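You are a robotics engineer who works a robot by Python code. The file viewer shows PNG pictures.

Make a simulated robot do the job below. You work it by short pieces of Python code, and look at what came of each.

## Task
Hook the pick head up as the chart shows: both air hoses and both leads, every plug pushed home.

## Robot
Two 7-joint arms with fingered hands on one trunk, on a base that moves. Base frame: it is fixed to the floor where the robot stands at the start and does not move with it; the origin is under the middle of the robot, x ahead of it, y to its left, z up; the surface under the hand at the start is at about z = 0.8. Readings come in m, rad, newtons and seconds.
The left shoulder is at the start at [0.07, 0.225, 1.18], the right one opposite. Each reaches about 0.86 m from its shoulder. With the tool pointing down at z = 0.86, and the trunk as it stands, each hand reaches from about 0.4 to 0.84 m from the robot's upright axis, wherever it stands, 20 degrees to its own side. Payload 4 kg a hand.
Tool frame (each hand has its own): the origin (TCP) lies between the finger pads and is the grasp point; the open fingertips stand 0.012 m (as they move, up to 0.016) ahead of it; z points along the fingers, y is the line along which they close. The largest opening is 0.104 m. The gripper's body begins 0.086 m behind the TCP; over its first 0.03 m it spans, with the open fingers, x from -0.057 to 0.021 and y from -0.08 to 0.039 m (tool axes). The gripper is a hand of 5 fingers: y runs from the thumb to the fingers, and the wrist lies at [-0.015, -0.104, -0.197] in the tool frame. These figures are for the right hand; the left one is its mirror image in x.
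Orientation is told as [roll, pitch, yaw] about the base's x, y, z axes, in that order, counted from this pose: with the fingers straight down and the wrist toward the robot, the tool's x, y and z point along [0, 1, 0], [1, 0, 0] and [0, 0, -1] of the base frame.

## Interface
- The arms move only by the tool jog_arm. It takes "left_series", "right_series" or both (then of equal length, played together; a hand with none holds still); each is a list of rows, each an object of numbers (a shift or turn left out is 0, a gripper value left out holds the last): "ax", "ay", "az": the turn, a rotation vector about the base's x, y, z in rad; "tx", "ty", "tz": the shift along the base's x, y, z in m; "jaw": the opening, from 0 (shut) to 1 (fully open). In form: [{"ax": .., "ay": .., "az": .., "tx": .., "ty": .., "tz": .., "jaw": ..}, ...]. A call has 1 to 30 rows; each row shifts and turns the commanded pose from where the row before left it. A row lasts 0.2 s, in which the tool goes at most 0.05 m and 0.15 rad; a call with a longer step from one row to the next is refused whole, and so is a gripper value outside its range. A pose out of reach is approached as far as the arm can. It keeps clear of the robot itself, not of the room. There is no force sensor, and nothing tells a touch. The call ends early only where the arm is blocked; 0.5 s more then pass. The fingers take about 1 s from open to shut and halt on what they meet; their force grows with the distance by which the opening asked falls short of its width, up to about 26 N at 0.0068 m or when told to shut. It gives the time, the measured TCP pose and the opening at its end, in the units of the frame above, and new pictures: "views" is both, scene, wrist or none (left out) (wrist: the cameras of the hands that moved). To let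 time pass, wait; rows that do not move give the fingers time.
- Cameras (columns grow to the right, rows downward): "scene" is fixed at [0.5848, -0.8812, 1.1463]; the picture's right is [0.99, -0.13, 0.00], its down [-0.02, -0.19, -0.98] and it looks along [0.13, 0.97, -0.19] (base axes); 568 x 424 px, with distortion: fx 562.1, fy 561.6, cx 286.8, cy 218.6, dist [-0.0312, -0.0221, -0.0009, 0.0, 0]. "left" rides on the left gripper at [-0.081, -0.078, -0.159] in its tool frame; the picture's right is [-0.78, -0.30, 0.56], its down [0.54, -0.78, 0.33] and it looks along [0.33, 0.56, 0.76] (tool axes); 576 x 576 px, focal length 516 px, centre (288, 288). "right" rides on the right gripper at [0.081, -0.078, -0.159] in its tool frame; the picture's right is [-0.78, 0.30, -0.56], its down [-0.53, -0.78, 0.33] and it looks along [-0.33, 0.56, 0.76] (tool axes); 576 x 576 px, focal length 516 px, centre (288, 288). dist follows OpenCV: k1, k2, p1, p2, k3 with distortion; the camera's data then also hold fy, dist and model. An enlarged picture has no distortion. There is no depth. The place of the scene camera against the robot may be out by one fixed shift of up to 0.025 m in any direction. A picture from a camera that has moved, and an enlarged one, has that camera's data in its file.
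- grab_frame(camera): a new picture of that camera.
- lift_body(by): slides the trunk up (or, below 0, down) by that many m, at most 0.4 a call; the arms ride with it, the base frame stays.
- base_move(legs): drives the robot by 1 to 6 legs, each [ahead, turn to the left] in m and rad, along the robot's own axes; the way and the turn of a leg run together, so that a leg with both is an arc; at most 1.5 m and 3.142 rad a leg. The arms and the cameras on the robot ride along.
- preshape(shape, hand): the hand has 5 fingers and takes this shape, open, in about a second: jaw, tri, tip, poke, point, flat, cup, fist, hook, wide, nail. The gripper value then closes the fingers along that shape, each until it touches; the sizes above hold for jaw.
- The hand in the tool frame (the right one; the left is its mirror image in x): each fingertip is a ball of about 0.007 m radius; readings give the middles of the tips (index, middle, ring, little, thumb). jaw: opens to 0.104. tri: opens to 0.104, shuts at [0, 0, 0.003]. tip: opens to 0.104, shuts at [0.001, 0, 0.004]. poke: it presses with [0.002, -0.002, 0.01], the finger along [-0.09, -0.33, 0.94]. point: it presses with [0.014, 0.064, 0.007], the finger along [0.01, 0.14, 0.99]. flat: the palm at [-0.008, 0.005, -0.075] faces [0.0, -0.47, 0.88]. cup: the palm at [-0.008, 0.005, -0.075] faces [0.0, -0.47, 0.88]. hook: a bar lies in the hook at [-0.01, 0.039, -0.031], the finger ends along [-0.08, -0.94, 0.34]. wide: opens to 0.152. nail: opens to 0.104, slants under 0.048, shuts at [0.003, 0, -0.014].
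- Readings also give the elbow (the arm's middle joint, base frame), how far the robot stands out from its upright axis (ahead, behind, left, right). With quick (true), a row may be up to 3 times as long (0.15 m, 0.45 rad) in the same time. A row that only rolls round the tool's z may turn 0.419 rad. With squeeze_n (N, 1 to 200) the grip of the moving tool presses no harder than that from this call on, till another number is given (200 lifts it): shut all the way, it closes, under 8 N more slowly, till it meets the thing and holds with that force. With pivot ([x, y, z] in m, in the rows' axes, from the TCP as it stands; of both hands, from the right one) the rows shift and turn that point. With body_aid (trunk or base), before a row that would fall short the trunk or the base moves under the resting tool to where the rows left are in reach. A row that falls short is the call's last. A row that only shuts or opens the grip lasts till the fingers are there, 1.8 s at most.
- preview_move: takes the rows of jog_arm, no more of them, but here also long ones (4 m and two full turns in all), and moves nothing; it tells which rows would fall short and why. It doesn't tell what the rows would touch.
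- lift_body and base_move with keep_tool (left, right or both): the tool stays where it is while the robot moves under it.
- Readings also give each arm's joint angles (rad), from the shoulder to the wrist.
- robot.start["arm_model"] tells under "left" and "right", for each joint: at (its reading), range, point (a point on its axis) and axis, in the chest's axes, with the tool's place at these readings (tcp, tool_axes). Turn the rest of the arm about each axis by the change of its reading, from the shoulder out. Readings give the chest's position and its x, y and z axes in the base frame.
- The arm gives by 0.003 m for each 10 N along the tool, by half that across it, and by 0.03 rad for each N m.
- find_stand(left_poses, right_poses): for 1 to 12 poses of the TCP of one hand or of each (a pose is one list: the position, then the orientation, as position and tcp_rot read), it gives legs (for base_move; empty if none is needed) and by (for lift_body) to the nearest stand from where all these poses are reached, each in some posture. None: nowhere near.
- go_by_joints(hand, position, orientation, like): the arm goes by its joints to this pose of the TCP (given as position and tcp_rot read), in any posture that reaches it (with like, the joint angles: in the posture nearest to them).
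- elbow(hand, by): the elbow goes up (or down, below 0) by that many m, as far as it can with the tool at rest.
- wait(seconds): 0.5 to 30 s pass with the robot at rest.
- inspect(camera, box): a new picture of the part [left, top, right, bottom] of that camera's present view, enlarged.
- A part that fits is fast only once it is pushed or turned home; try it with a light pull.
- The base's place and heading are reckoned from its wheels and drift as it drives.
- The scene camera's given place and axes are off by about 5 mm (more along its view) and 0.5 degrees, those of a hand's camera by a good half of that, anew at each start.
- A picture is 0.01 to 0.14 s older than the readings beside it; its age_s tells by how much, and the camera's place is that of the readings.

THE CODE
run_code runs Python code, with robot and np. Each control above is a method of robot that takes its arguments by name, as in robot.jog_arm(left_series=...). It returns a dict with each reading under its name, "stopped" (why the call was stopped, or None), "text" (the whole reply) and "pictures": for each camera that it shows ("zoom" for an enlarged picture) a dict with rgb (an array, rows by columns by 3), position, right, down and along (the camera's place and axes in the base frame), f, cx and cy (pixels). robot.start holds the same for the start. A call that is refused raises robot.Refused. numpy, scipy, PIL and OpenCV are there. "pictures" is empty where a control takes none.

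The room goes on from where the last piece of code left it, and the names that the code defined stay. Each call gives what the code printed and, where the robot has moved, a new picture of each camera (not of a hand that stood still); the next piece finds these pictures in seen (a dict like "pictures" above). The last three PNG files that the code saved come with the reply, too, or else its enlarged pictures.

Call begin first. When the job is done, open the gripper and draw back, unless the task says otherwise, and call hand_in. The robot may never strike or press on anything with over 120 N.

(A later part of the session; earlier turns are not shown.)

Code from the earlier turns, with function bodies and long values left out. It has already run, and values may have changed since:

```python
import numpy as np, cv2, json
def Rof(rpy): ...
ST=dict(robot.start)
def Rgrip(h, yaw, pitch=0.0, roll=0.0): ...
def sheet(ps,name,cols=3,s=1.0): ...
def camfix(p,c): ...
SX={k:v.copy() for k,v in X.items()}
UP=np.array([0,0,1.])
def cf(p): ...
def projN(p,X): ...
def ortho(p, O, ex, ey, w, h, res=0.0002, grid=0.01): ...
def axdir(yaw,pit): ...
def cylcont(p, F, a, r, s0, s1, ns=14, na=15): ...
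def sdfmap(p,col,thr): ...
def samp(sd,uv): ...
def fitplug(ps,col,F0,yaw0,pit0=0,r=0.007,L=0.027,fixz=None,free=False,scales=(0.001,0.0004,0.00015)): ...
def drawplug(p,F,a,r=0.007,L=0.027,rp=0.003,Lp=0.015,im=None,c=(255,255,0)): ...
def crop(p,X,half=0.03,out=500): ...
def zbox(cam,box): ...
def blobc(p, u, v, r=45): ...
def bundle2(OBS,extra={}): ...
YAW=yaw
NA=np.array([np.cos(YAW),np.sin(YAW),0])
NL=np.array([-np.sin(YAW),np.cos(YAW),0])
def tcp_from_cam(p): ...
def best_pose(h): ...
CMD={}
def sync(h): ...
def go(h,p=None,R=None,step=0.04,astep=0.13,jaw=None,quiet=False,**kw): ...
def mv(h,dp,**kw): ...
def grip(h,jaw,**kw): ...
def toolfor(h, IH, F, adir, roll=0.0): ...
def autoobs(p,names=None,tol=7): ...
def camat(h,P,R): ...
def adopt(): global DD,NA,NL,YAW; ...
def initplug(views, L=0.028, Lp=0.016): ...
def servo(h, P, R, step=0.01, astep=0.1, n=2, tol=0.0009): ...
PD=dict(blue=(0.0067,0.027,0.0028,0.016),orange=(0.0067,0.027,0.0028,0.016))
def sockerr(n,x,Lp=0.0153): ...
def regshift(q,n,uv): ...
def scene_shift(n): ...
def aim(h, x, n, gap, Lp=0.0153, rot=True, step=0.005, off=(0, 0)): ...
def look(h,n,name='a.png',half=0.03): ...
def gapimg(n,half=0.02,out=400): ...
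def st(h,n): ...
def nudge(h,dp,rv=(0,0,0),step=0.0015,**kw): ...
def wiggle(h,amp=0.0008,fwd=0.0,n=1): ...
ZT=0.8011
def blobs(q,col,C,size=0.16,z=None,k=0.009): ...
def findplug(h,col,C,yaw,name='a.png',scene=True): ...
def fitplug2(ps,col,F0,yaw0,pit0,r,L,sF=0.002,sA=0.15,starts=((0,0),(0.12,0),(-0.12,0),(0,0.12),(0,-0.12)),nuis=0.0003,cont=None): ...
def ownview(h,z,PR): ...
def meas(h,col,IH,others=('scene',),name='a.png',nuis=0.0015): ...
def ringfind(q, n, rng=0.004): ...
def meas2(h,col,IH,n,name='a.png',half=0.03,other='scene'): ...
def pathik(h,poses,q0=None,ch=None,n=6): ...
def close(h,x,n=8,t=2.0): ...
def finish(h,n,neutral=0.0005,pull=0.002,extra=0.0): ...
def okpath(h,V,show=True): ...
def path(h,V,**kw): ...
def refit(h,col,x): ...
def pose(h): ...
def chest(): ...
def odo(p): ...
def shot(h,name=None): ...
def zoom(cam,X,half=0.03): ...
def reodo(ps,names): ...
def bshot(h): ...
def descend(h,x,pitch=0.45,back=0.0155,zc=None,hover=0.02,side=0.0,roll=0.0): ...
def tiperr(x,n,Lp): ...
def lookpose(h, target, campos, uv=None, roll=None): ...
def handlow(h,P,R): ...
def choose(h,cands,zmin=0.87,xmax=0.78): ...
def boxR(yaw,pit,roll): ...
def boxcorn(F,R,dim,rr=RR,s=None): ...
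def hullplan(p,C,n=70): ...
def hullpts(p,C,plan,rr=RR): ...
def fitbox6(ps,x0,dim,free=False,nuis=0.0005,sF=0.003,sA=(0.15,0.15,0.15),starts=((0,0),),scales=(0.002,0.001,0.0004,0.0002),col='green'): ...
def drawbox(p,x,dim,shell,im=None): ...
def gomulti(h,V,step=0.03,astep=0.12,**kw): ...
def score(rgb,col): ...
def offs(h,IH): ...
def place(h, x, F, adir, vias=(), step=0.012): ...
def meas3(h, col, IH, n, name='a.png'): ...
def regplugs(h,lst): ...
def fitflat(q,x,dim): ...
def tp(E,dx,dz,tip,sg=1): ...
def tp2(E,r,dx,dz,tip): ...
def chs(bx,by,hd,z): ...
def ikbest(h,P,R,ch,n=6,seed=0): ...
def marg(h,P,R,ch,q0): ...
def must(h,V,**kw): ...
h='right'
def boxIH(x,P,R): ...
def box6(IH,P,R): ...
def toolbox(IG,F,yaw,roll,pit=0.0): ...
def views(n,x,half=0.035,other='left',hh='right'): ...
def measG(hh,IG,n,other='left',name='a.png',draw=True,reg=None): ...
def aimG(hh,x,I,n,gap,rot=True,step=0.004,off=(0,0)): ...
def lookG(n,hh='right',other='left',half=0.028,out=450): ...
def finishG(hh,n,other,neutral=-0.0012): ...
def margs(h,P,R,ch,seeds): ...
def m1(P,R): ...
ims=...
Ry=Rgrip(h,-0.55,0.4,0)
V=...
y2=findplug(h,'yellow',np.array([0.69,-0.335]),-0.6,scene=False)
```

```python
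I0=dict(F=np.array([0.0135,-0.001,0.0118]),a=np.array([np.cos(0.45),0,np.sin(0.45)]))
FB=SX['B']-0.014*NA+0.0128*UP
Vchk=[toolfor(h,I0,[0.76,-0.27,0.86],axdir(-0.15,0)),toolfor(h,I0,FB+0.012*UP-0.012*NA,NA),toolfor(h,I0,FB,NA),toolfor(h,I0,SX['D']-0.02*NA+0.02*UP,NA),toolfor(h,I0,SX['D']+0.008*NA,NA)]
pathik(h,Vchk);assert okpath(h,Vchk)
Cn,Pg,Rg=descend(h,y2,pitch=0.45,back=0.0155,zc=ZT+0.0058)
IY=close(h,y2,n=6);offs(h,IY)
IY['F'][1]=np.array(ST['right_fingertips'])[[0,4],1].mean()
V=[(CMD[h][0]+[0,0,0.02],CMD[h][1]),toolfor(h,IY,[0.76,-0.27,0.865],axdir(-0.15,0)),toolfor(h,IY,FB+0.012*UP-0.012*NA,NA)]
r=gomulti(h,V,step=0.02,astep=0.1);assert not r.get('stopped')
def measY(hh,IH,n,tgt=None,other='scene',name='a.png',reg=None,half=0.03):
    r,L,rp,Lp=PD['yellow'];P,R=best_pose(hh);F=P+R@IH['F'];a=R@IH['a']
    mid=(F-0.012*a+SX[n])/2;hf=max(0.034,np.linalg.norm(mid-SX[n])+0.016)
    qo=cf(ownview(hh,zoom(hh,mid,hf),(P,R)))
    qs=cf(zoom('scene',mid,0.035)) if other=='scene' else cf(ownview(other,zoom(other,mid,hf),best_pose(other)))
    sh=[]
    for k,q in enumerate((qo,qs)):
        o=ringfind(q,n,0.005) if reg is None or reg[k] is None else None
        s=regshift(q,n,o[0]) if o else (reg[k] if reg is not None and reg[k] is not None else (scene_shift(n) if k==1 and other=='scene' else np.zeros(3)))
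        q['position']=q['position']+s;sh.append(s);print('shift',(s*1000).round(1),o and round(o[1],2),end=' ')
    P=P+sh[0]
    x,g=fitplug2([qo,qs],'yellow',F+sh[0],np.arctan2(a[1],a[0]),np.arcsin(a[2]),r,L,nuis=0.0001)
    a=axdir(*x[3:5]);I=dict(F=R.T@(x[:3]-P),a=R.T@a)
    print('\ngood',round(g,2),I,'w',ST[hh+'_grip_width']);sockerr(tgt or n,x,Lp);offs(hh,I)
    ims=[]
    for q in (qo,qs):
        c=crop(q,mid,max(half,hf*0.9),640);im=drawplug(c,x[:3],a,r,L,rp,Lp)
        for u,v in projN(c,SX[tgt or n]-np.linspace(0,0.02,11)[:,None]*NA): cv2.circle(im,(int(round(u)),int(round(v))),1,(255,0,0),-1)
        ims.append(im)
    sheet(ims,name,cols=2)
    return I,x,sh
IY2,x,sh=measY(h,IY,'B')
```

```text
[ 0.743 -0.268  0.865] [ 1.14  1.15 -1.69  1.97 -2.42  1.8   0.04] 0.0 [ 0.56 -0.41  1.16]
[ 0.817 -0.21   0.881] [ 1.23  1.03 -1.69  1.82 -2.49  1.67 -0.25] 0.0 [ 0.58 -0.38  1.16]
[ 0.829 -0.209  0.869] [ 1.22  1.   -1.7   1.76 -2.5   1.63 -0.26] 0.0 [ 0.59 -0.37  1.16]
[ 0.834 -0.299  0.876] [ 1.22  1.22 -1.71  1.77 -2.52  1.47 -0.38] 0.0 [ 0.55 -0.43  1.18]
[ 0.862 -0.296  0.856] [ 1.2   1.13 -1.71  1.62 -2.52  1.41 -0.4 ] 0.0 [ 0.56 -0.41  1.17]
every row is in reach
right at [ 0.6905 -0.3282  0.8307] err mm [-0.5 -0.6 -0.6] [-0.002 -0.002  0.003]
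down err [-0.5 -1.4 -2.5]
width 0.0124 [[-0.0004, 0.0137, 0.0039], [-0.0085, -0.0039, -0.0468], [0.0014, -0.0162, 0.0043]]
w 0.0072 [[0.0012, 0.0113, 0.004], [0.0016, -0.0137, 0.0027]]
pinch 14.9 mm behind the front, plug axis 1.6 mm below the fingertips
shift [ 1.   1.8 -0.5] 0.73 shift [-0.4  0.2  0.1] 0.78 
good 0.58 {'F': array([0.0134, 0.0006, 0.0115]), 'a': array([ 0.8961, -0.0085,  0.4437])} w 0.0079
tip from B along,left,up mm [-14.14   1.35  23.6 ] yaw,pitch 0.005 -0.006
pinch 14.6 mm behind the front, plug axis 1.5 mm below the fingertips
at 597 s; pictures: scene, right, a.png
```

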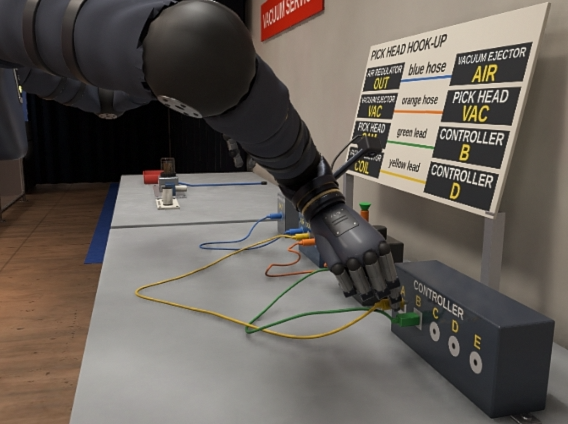

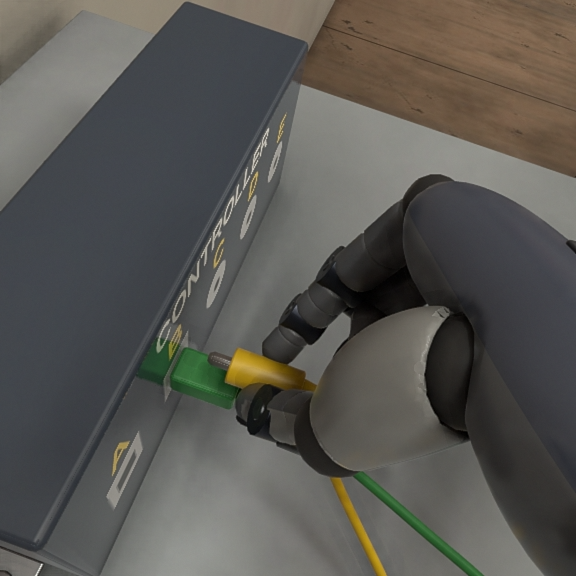

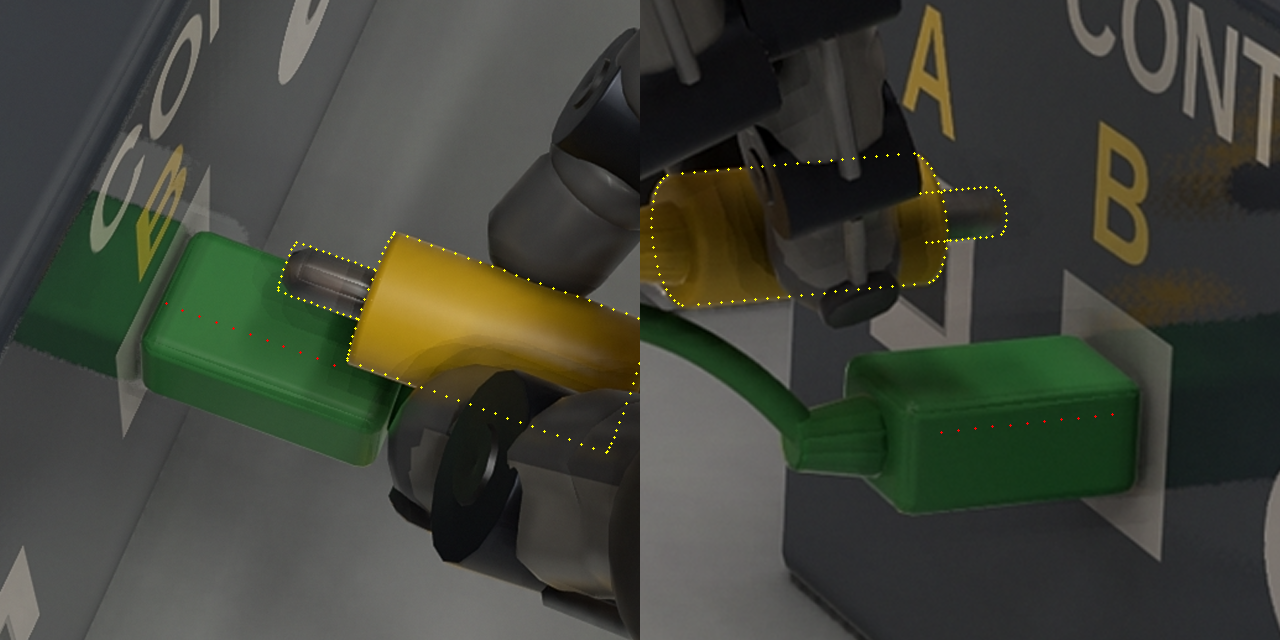

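```python
IY=IY2;REGB=sh
e=tiperr(x,'B',0.009)
nudge(h,(-0.002-e[0])*NA-e[1]*NL-0.004*UP,step=0.004)
nudge(h,(0.0135-e[2]+0.004)*UP,step=0.002)
st(h,'B')
IY2,x,sh=measY(h,IY,'B',reg=[None,REGB[1]])
```

```text
tcp [-28.5  -1.8  19.8] cmd-meas [-2.9 -0.6 -0.6] [ 0.455 -0.002 -1.451] w 0.0079
shift [ 0.7  1.6 -0.5] 0.78 shift [-0.4  0.2  0.1] None 
good 0.53 {'F': array([0.0133, 0.0008, 0.0118]), 'a': array([ 0.8936, -0.0071,  0.4488])} w 0.0079
tip from B along,left,up mm [-1.49 -1.17 14.51] yaw,pitch 0.003 -0.011
pinch 14.6 mm behind the front, plug axis 1.7 mm below the fingertips
at 599 s; pictures: scene, right, a.png
```

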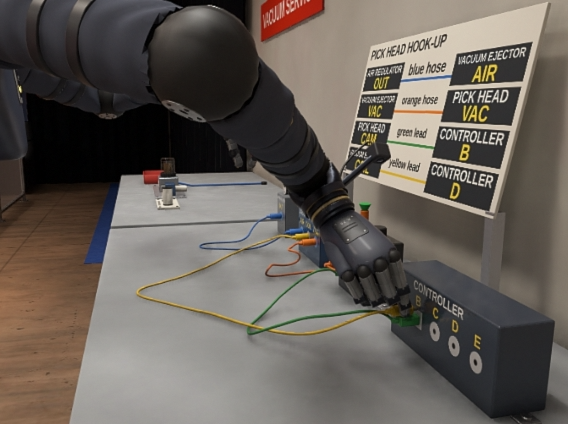

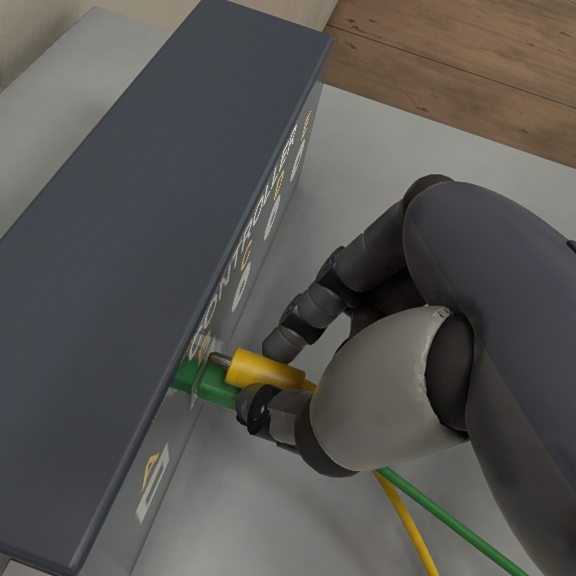

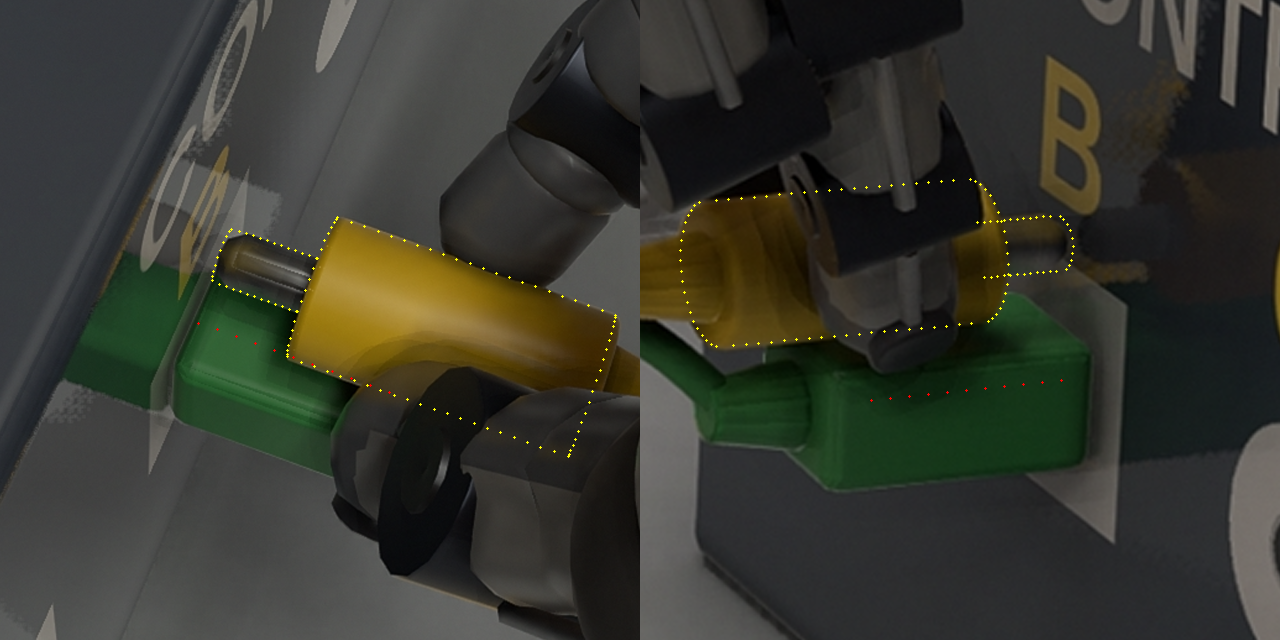

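```python
nudge(h,0.001*NL-0.0003*NA)
nudge(h,-0.0042*UP,step=0.001);st(h,'B')
grip(h,0.10);st(h,'B')
IY2,x,sh=measY(h,IY,'B',reg=[None,REGB[1]])
```

```text
tcp [-29.2  -1.3  16.4] cmd-meas [-2.4 -0.2 -1.4] [ 0.457 -0.002 -1.451] w 0.0083
width 0.0094 [[0.001, 0.0135, 0.0037], [-0.0084, -0.0037, -0.0537], [0.0018, -0.0144, 0.0031]]
tcp [-28.7  -0.6  15.2] cmd-meas [-2.9 -0.8 -0.2] [ 0.455 -0.001 -1.452] w 0.0094
shift [ 0.7  1.1 -0.3] 0.83 shift [-0.4  0.2  0.1] None 
good 0.56 {'F': array([0.0142, 0.0012, 0.0095]), 'a': array([ 0.9065, -0.0174,  0.4219])} w 0.0094
tip from B along,left,up mm [-1.95 -0.79 12.75] yaw,pitch 0.012 0.019
pinch 14.4 mm behind the front, plug axis -0.3 mm below the fingertips
at 602 s; pictures: scene, right, a.png
```

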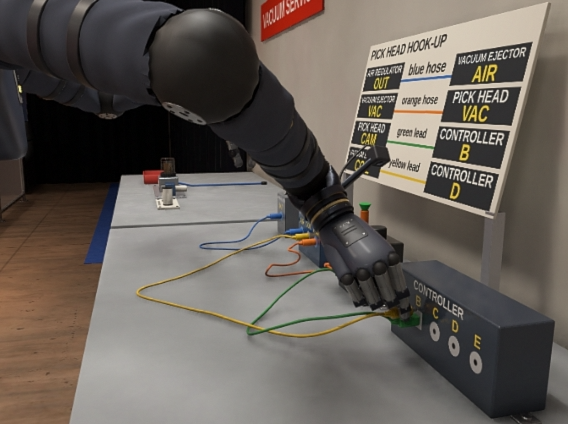

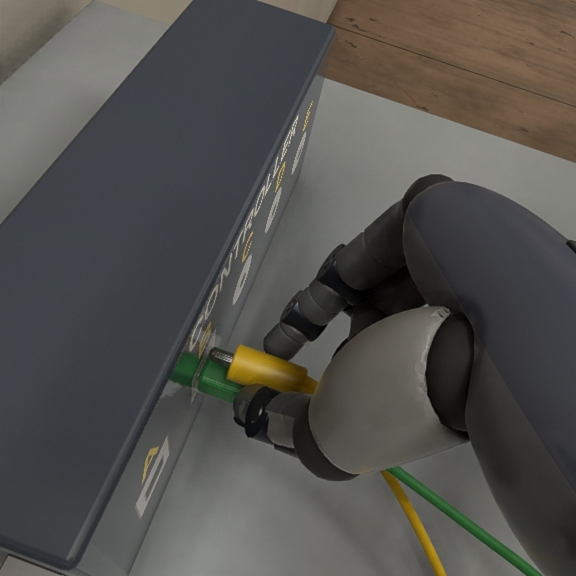

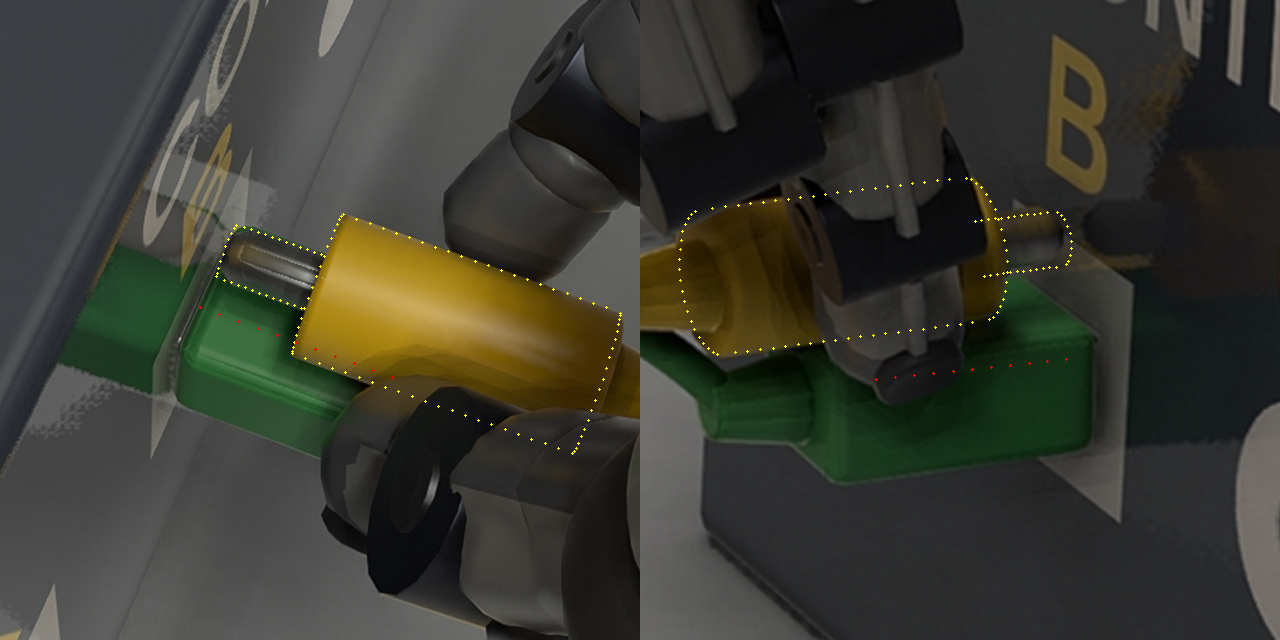

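```python
grip(h,0.0,squeeze_n=200)
IY=IY2
P0,R0=CMD[h];d=SX['D']-SX['B']
V=[(P0+0.012*UP-0.004*NA,R0),(P0+0.012*UP-0.008*NA+d*0.5,R0),(P0-0.008*NA+d-0.0105*UP,R0)]
assert okpath(h,V,False)
r=gomulti(h,V,step=0.012);assert not r.get('stopped')
IY,x,sh=measY(h,IY,'D');st(h,'D')
```

```text
width 0.0123 [[0.001, 0.0118, 0.0038], [-0.0082, -0.0035, -0.0534], [0.0009, -0.0117, 0.0026]]
shift [ 0.9  2.2 -0.7] 1.0 shift [-0.3  0.2  0. ] 1.0 
good 0.51 {'F': array([0.015 , 0.0027, 0.0075]), 'a': array([0.9462, 0.0165, 0.3232])} w 0.0117
tip from D along,left,up mm [-10.68  -2.02   4.65] yaw,pitch -0.021 0.126
pinch 14.5 mm behind the front, plug axis -1.0 mm below the fingertips
tcp [-37.6  -1.2   4.3] cmd-meas [-2.  -0.3  0.2] [ 0.455 -0.003 -1.452] w 0.0117
at 606 s; pictures: scene, right, a.png
```

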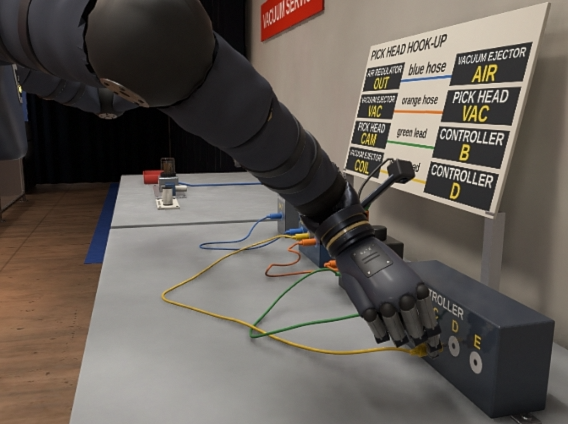

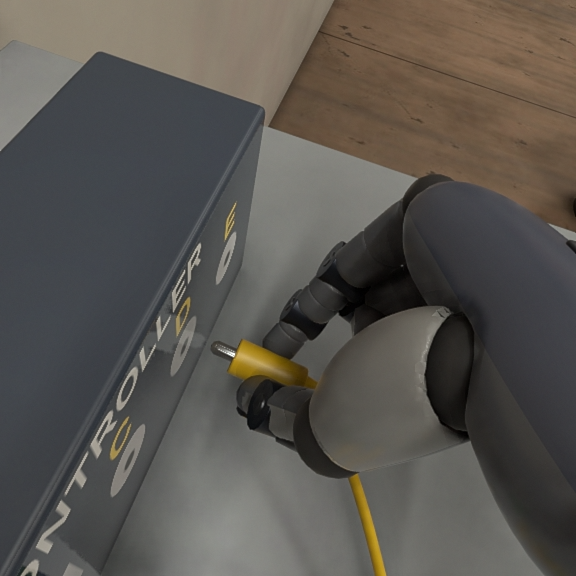

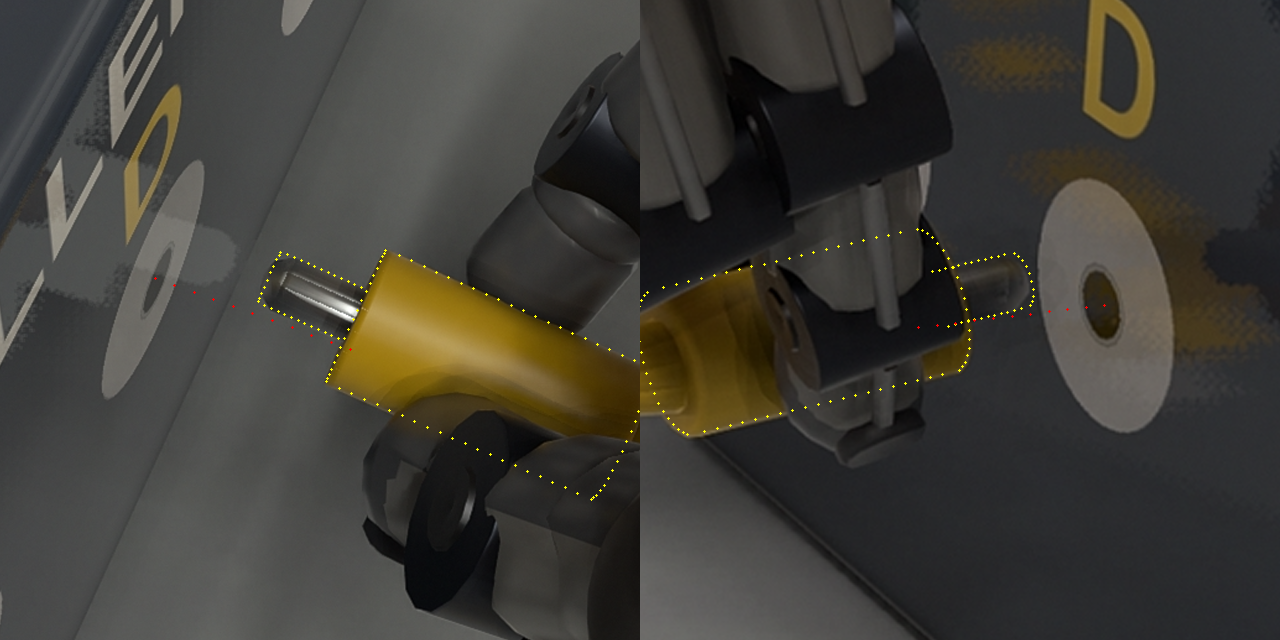

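```python
r=aim(h,x,'D',0.0045,Lp=0.009);assert not r.get('stopped')
IY,x,sh=measY(h,IY,'D');st(h,'D');REGD=sh
```

```text
shift [ 1.   1.7 -0.7] 1.0 shift [-0.4  0.2  0.1] 0.97 
good 0.53 {'F': array([0.015 , 0.0029, 0.0074]), 'a': array([0.9458, 0.0518, 0.3205])} w 0.0117
tip from D along,left,up mm [-3.83 -0.07  1.18] yaw,pitch -0.032 0.003
pinch 14.5 mm behind the front, plug axis -1.0 mm below the fingertips
tcp [-30.6   1.2   4. ] cmd-meas [-2.7 -1.1 -0.8] [ 0.329  0.002 -1.428] w 0.0117
at 608 s; pictures: scene, right, a.png
```

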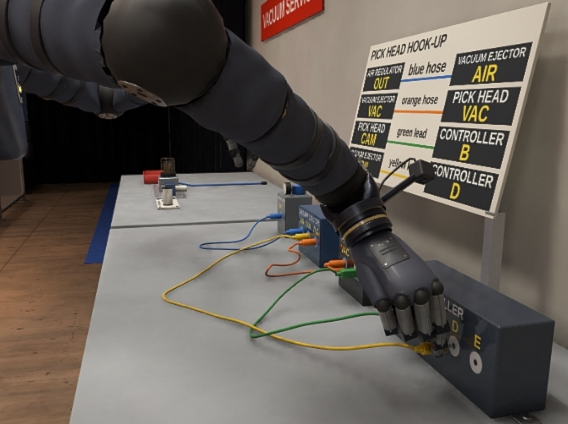

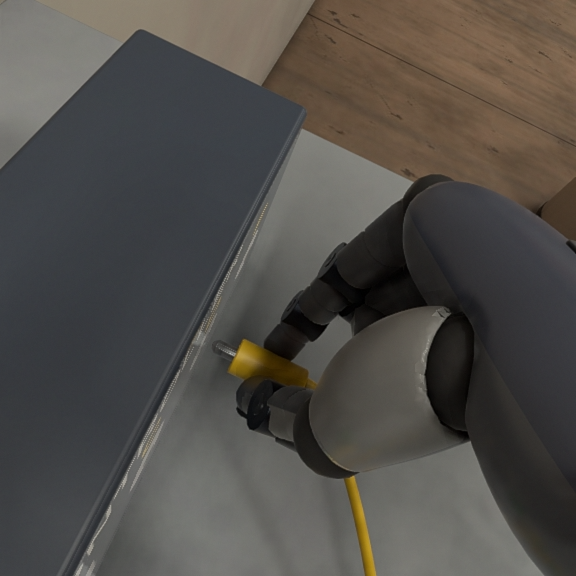

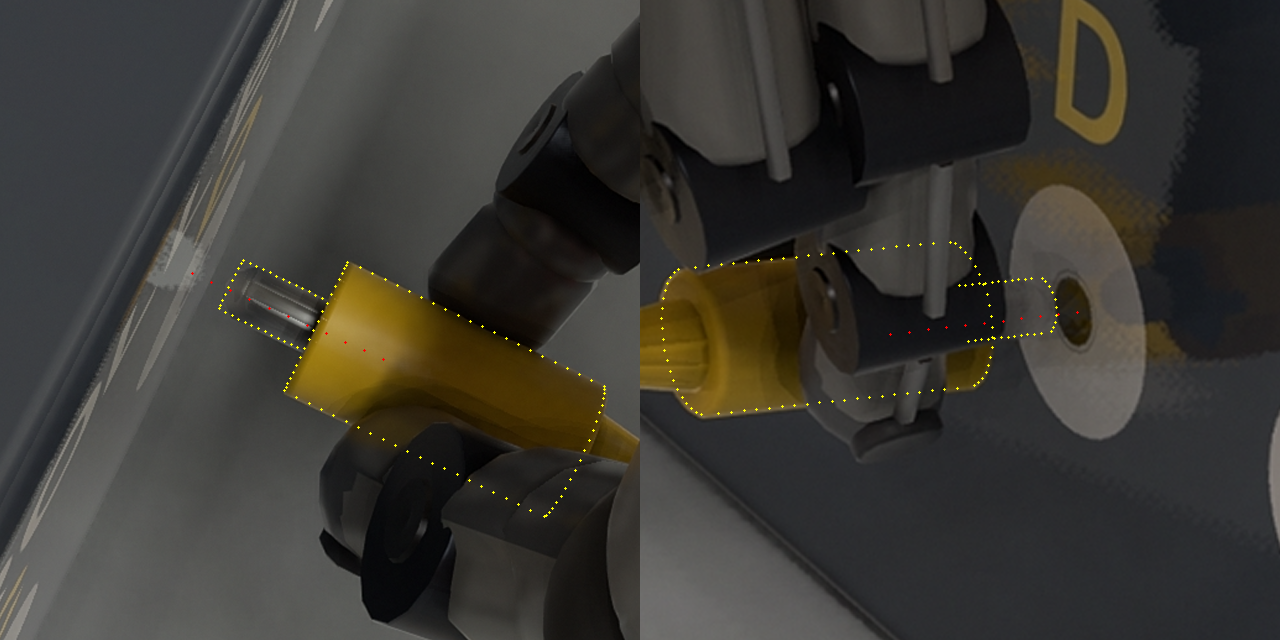

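```python
nudge(h,-0.001*UP+0.0012*NA-0.0004*NL,rv=0.015*UP)
IY2,x,sh=measY(h,IY,'D',reg=[None,REGD[1]]);st(h,'D')
e=tiperr(x,'D',0.009)
assert abs(e[1])<0.0012 and abs(e[2])<0.0012
nudge(h,-0.7*(e[1]*NL+e[2]*UP)+0.0005*NA)
nudge(h,(0.003-e[0])*NA);st(h,'D')
look(h,'D','b.png')
```

```text
shift [ 0.1  1.6 -0.7] 0.94 shift [-0.4  0.2  0.1] None 
good 0.53 {'F': array([0.0149, 0.0031, 0.0077]), 'a': array([0.944 , 0.0558, 0.3251])} w 0.0117
tip from D along,left,up mm [-2.45 -0.41 -1.04] yaw,pitch -0.022 -0.002
pinch 14.5 mm behind the front, plug axis -0.7 mm below the fingertips
tcp [-28.5   0.7   2.2] cmd-meas [-3.6 -1.1 -0. ] [ 0.329  0.003 -1.413] w 0.0117
tcp [-24.2  -0.2   3. ] cmd-meas [-2.   0.1 -0.1] [ 0.328  0.002 -1.415] w 0.0116
tcp from socket [-24.2   0.8   3.1] cmd-meas [-1.9 -0.9 -0.2] w 0.0116
at 611 s; pictures: scene, right, a.png, b.png
```

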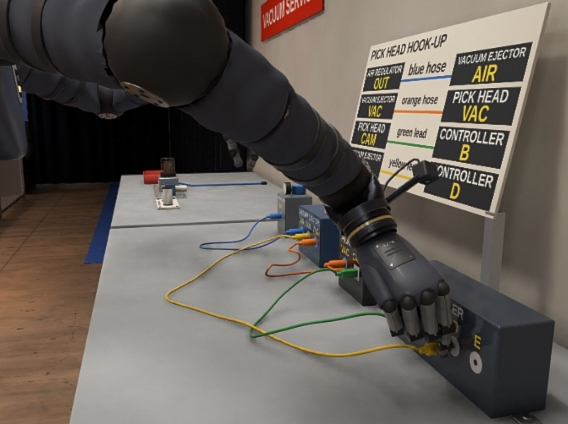

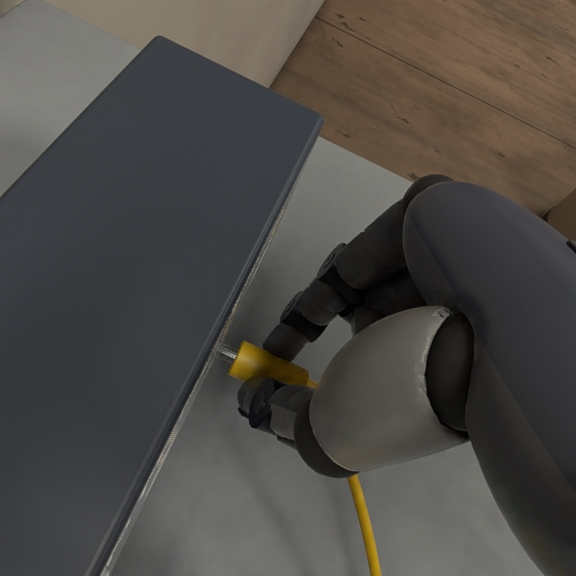

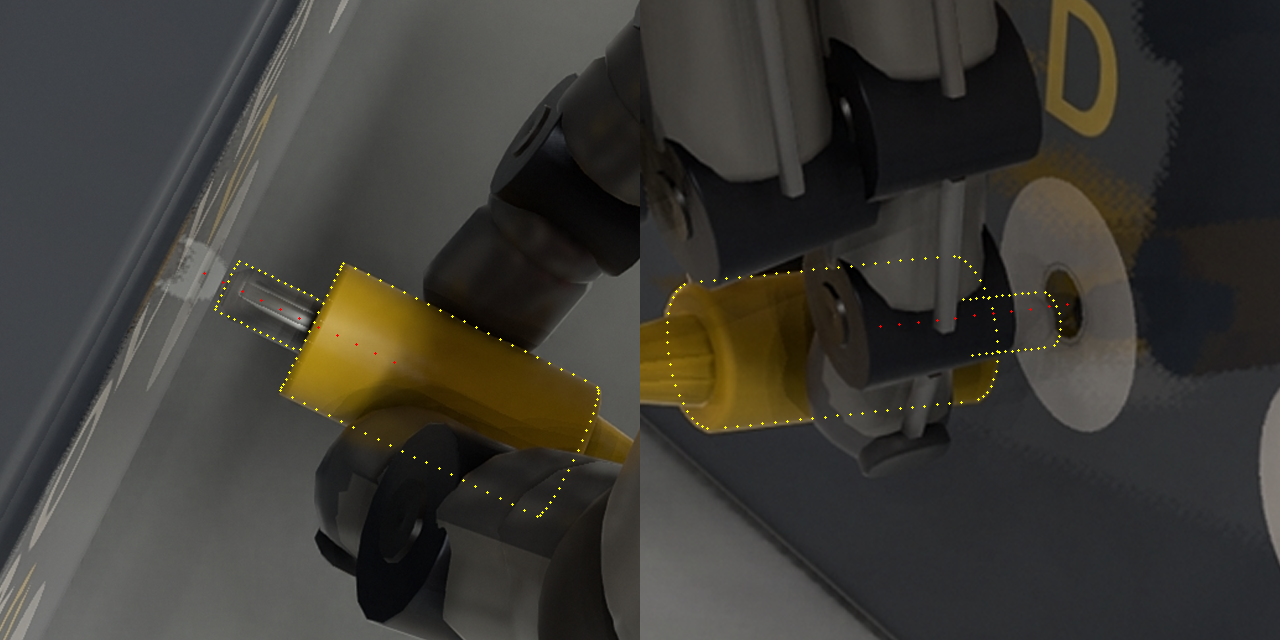

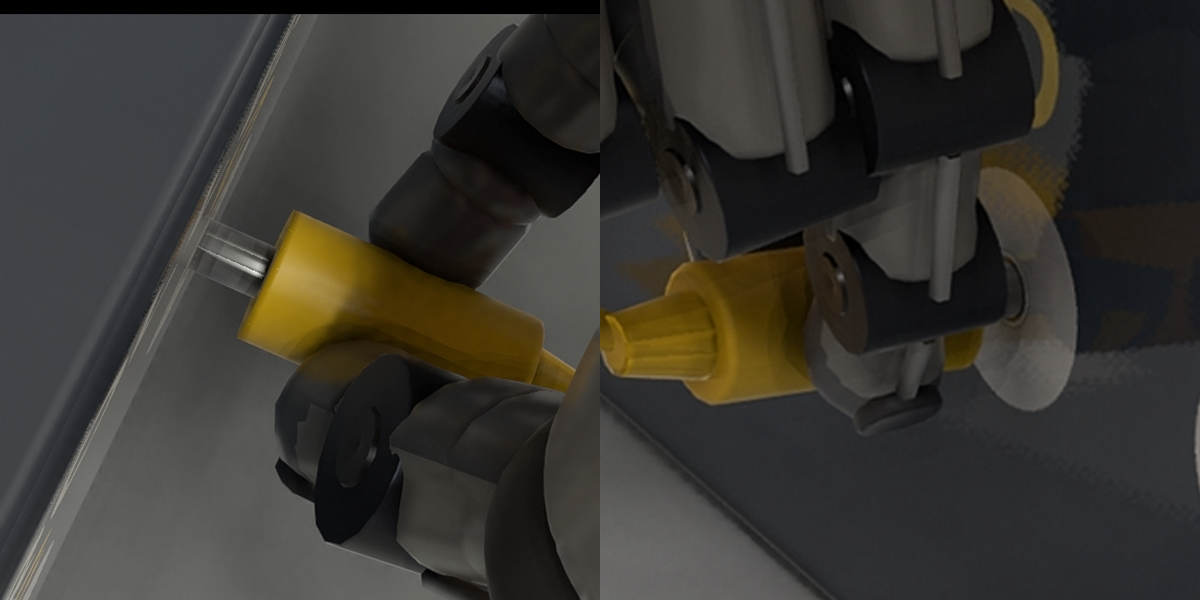

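```python
def lookY(n,half=0.026,out=450):
    c=SX[n]-0.014*NA
    return [crop(cf(ownview(h,zoom(h,c,0.032),best_pose(h))),c,half,out),crop(cf(zoom('scene',c,0.032)),c,half,out)]
ims=[]
for k in range(2):
    wiggle(h,0.0004,0.0025);st(h,'D');ims+=lookY('D')
sheet(ims,'a.png',cols=2)
```

```text
tcp [-23.1   1.6   4.1] cmd-meas [-0.5 -1.6 -1.2] [ 0.329  0.003 -1.414] w 0.0097
tcp [-21.3  -0.3   3.7] cmd-meas [ 0.2  0.2 -0.8] [ 0.326  0.002 -1.414] w 0.0096
at 615 s; pictures: scene, a.png
```

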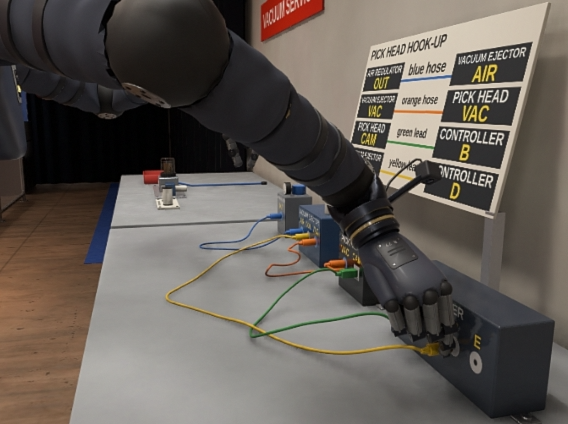

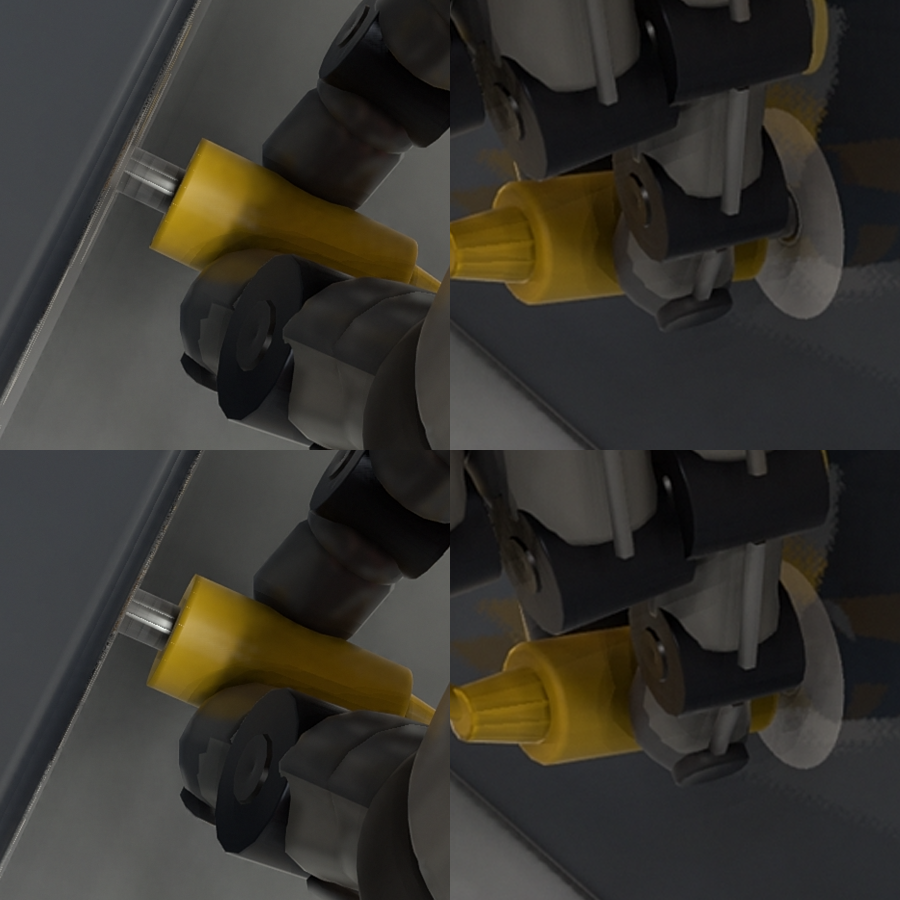

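```python
ims=[]
for k in range(2):
    wiggle(h,0.0006,0.0025);st(h,'D');ims+=lookY('D')
sheet(ims,'a.png',cols=2)
```

```text
tcp [-20.7  -1.    3.9] cmd-meas [ 2.1  0.9 -1. ] [ 0.325  0.    -1.413] w 0.0095
tcp [-19.5  -0.1   3.7] cmd-meas [ 3.3  0.1 -0.8] [ 0.323  0.002 -1.414] w 0.0101
at 620 s; pictures: scene, a.png
```

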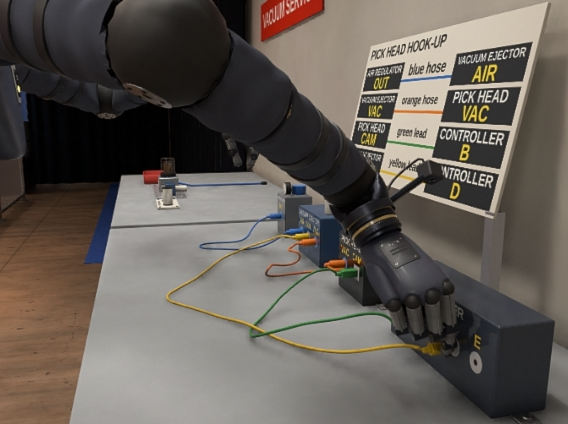

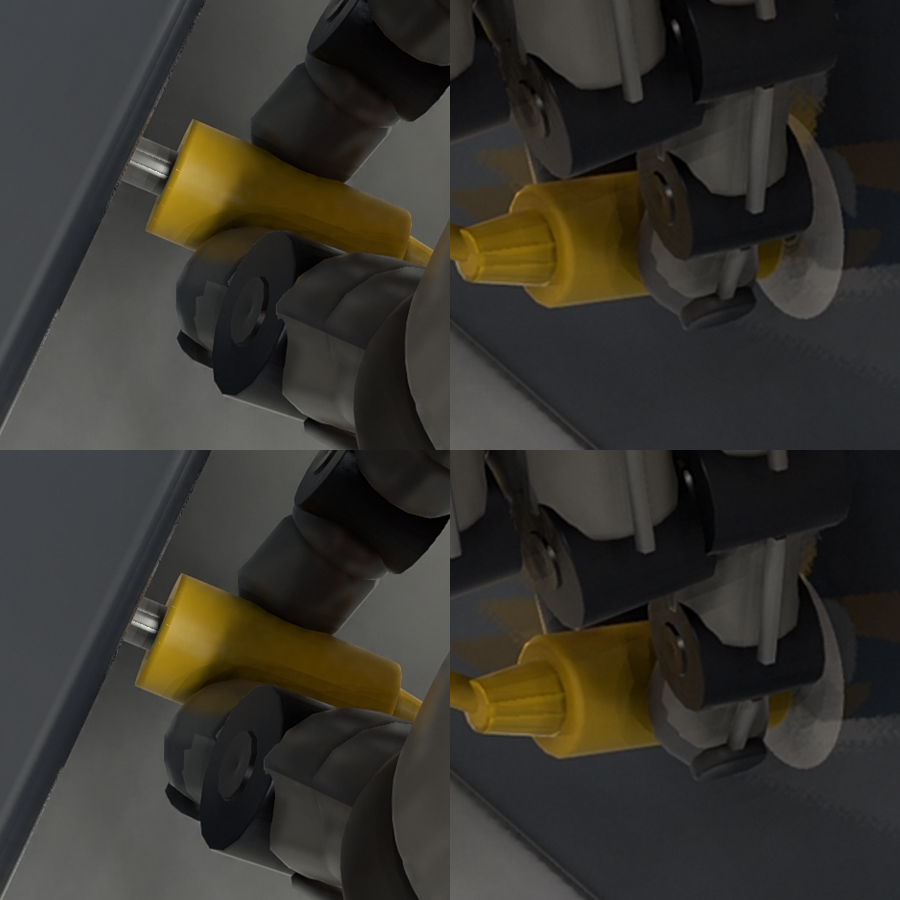

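```python
ims=[]
for k in range(2):
    wiggle(h,0.0008,0.002);st(h,'D');ims+=lookY('D')
sheet(ims,'a.png',cols=2)
```

```text
tcp [-15.6   0.4   3.8] cmd-meas [ 1.5 -0.5 -0.8] [ 0.325  0.003 -1.414] w 0.0103
tcp [-15.6   0.2   3.8] cmd-meas [ 3.5 -0.3 -0.9] [ 0.323  0.003 -1.413] w 0.0103
at 624 s; pictures: scene, right, a.png
```

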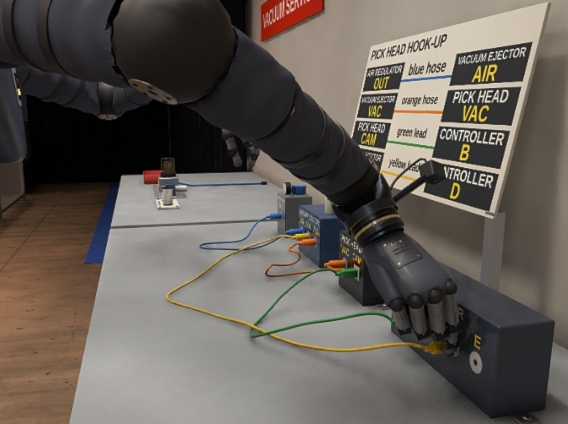

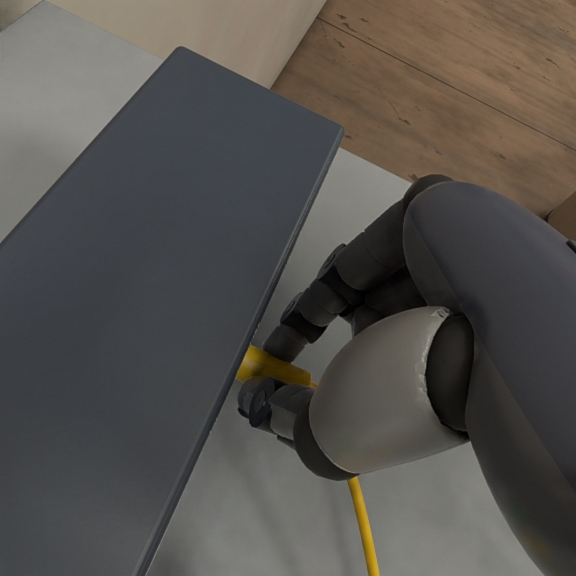

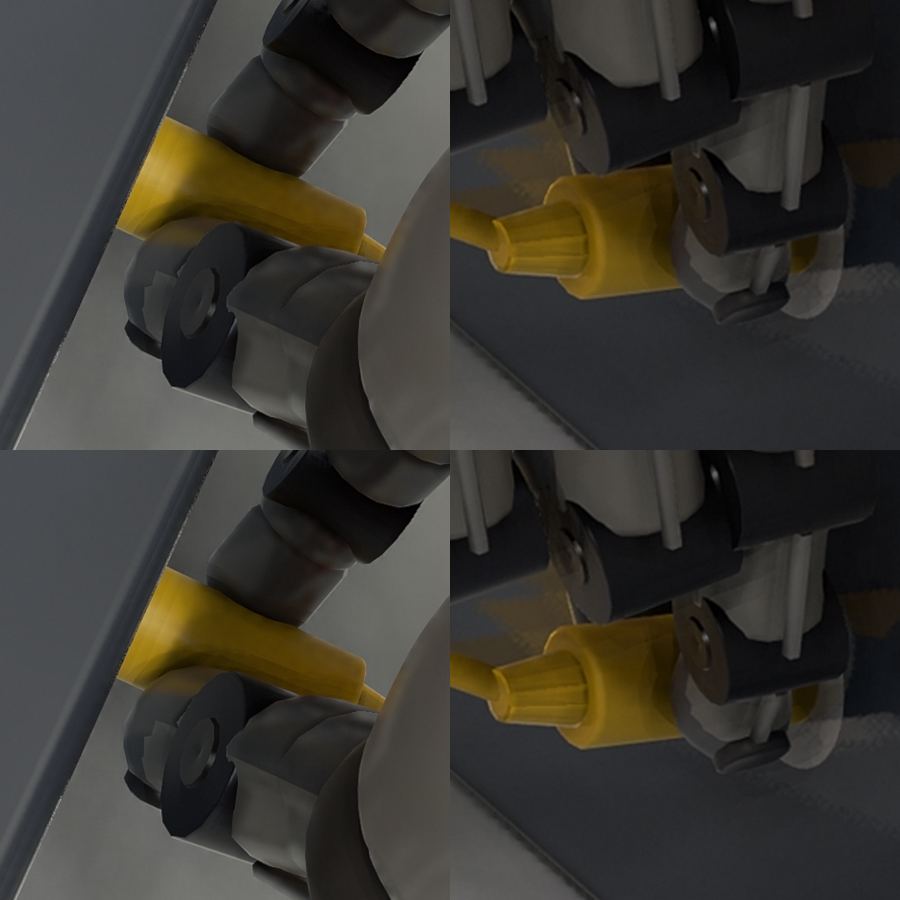

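```python
wiggle(h,0.0006,0.0012);st(h,'D')
finish(h,'D',neutral=-0.0018,pull=0.0025)
```

```text
tcp [-16.3   0.8   3.9] cmd-meas [ 5.4 -0.8 -1. ] [ 0.322  0.002 -1.414] w 0.0103
tcp [-16.3   0.8   3.9] cmd-meas [ 5.4 -0.8 -1. ] [ 0.322  0.002 -1.414] w 0.0103
tcp [-16.5  -0.7   3. ] cmd-meas [-3.6  0.7 -0. ] [ 0.331  0.004 -1.409] w 0.0102
tcp [-18.8  -0.2   3.9] cmd-meas [-3.9  0.1 -1. ] [ 0.331  0.004 -1.411] w 0.01
width 0.0218 [[0.0003, 0.0176, 0.004], [-0.0081, -0.004, -0.0484], [-0.0005, -0.0198, 0.0032]]
at 633 s; pictures: scene, right, a.png
```

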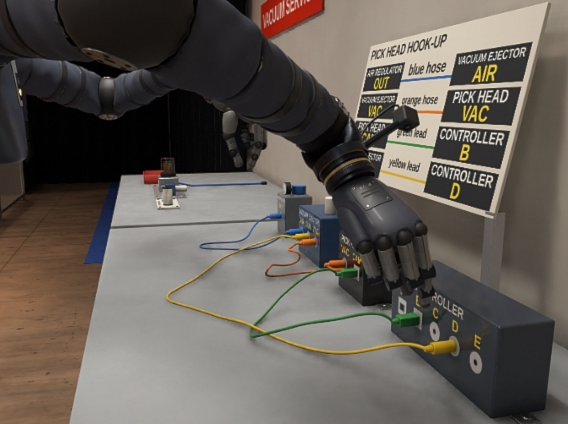

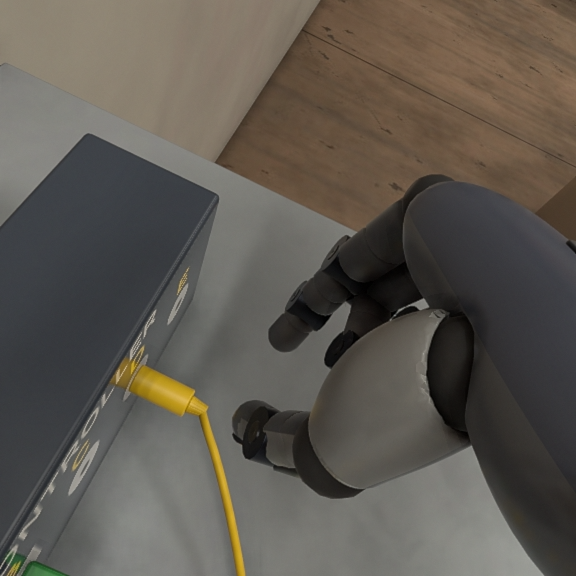

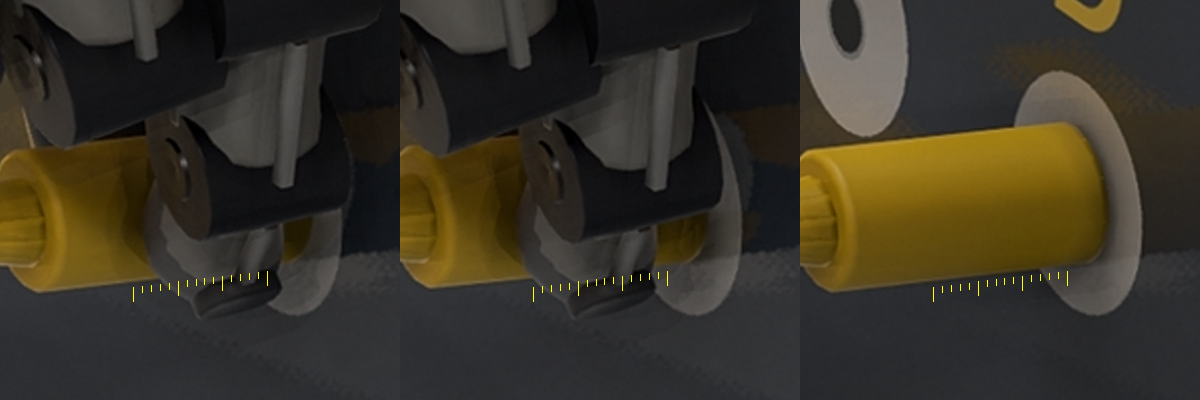

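```python
def gapview(hh,n,half=0.014,out=400):
    c=SX[n]-0.004*NA
    q=cf(ownview(hh,zoom(hh,c,0.02),best_pose(hh)))
    d=c-q['position'];d/=np.linalg.norm(d)
    ex=-(NA-(NA@d)*d);ex/=np.linalg.norm(ex);ey=np.cross(ex,d)
    im=ortho(q,c,ex,ey,2*half,2*half,2*half/out,grid=0)
    im=np.clip((im/255.)**0.7*255,0,255).astype(np.uint8).copy()
    cv2.putText(im,n,(5,22),cv2.FONT_HERSHEY_SIMPLEX,0.7,(255,255,255),2)
    k=out/(2*half)*0.001
    for i in range(6): cv2.line(im,(int(20+i*k),out-20),(int(20+i*k),out-8),(255,255,0),1)
    return im
must('left',[(np.array([0.62,0.42,1.03]),Rof([0,0,0.3]))])
Rv=Rgrip(h,YAW,0.33,0);G={}
for n in ('D','B','CAM','PV'):
    must(h,[(SX[n]-0.040*NA+0.085*UP-0.02*NL,Rv)],step=0.03)
    G[n]=gapview(h,n)
sheet(list(G.values()),'a.png',cols=4)
```

```text
at 640 s; pictures: scene, right, left, a.png
```

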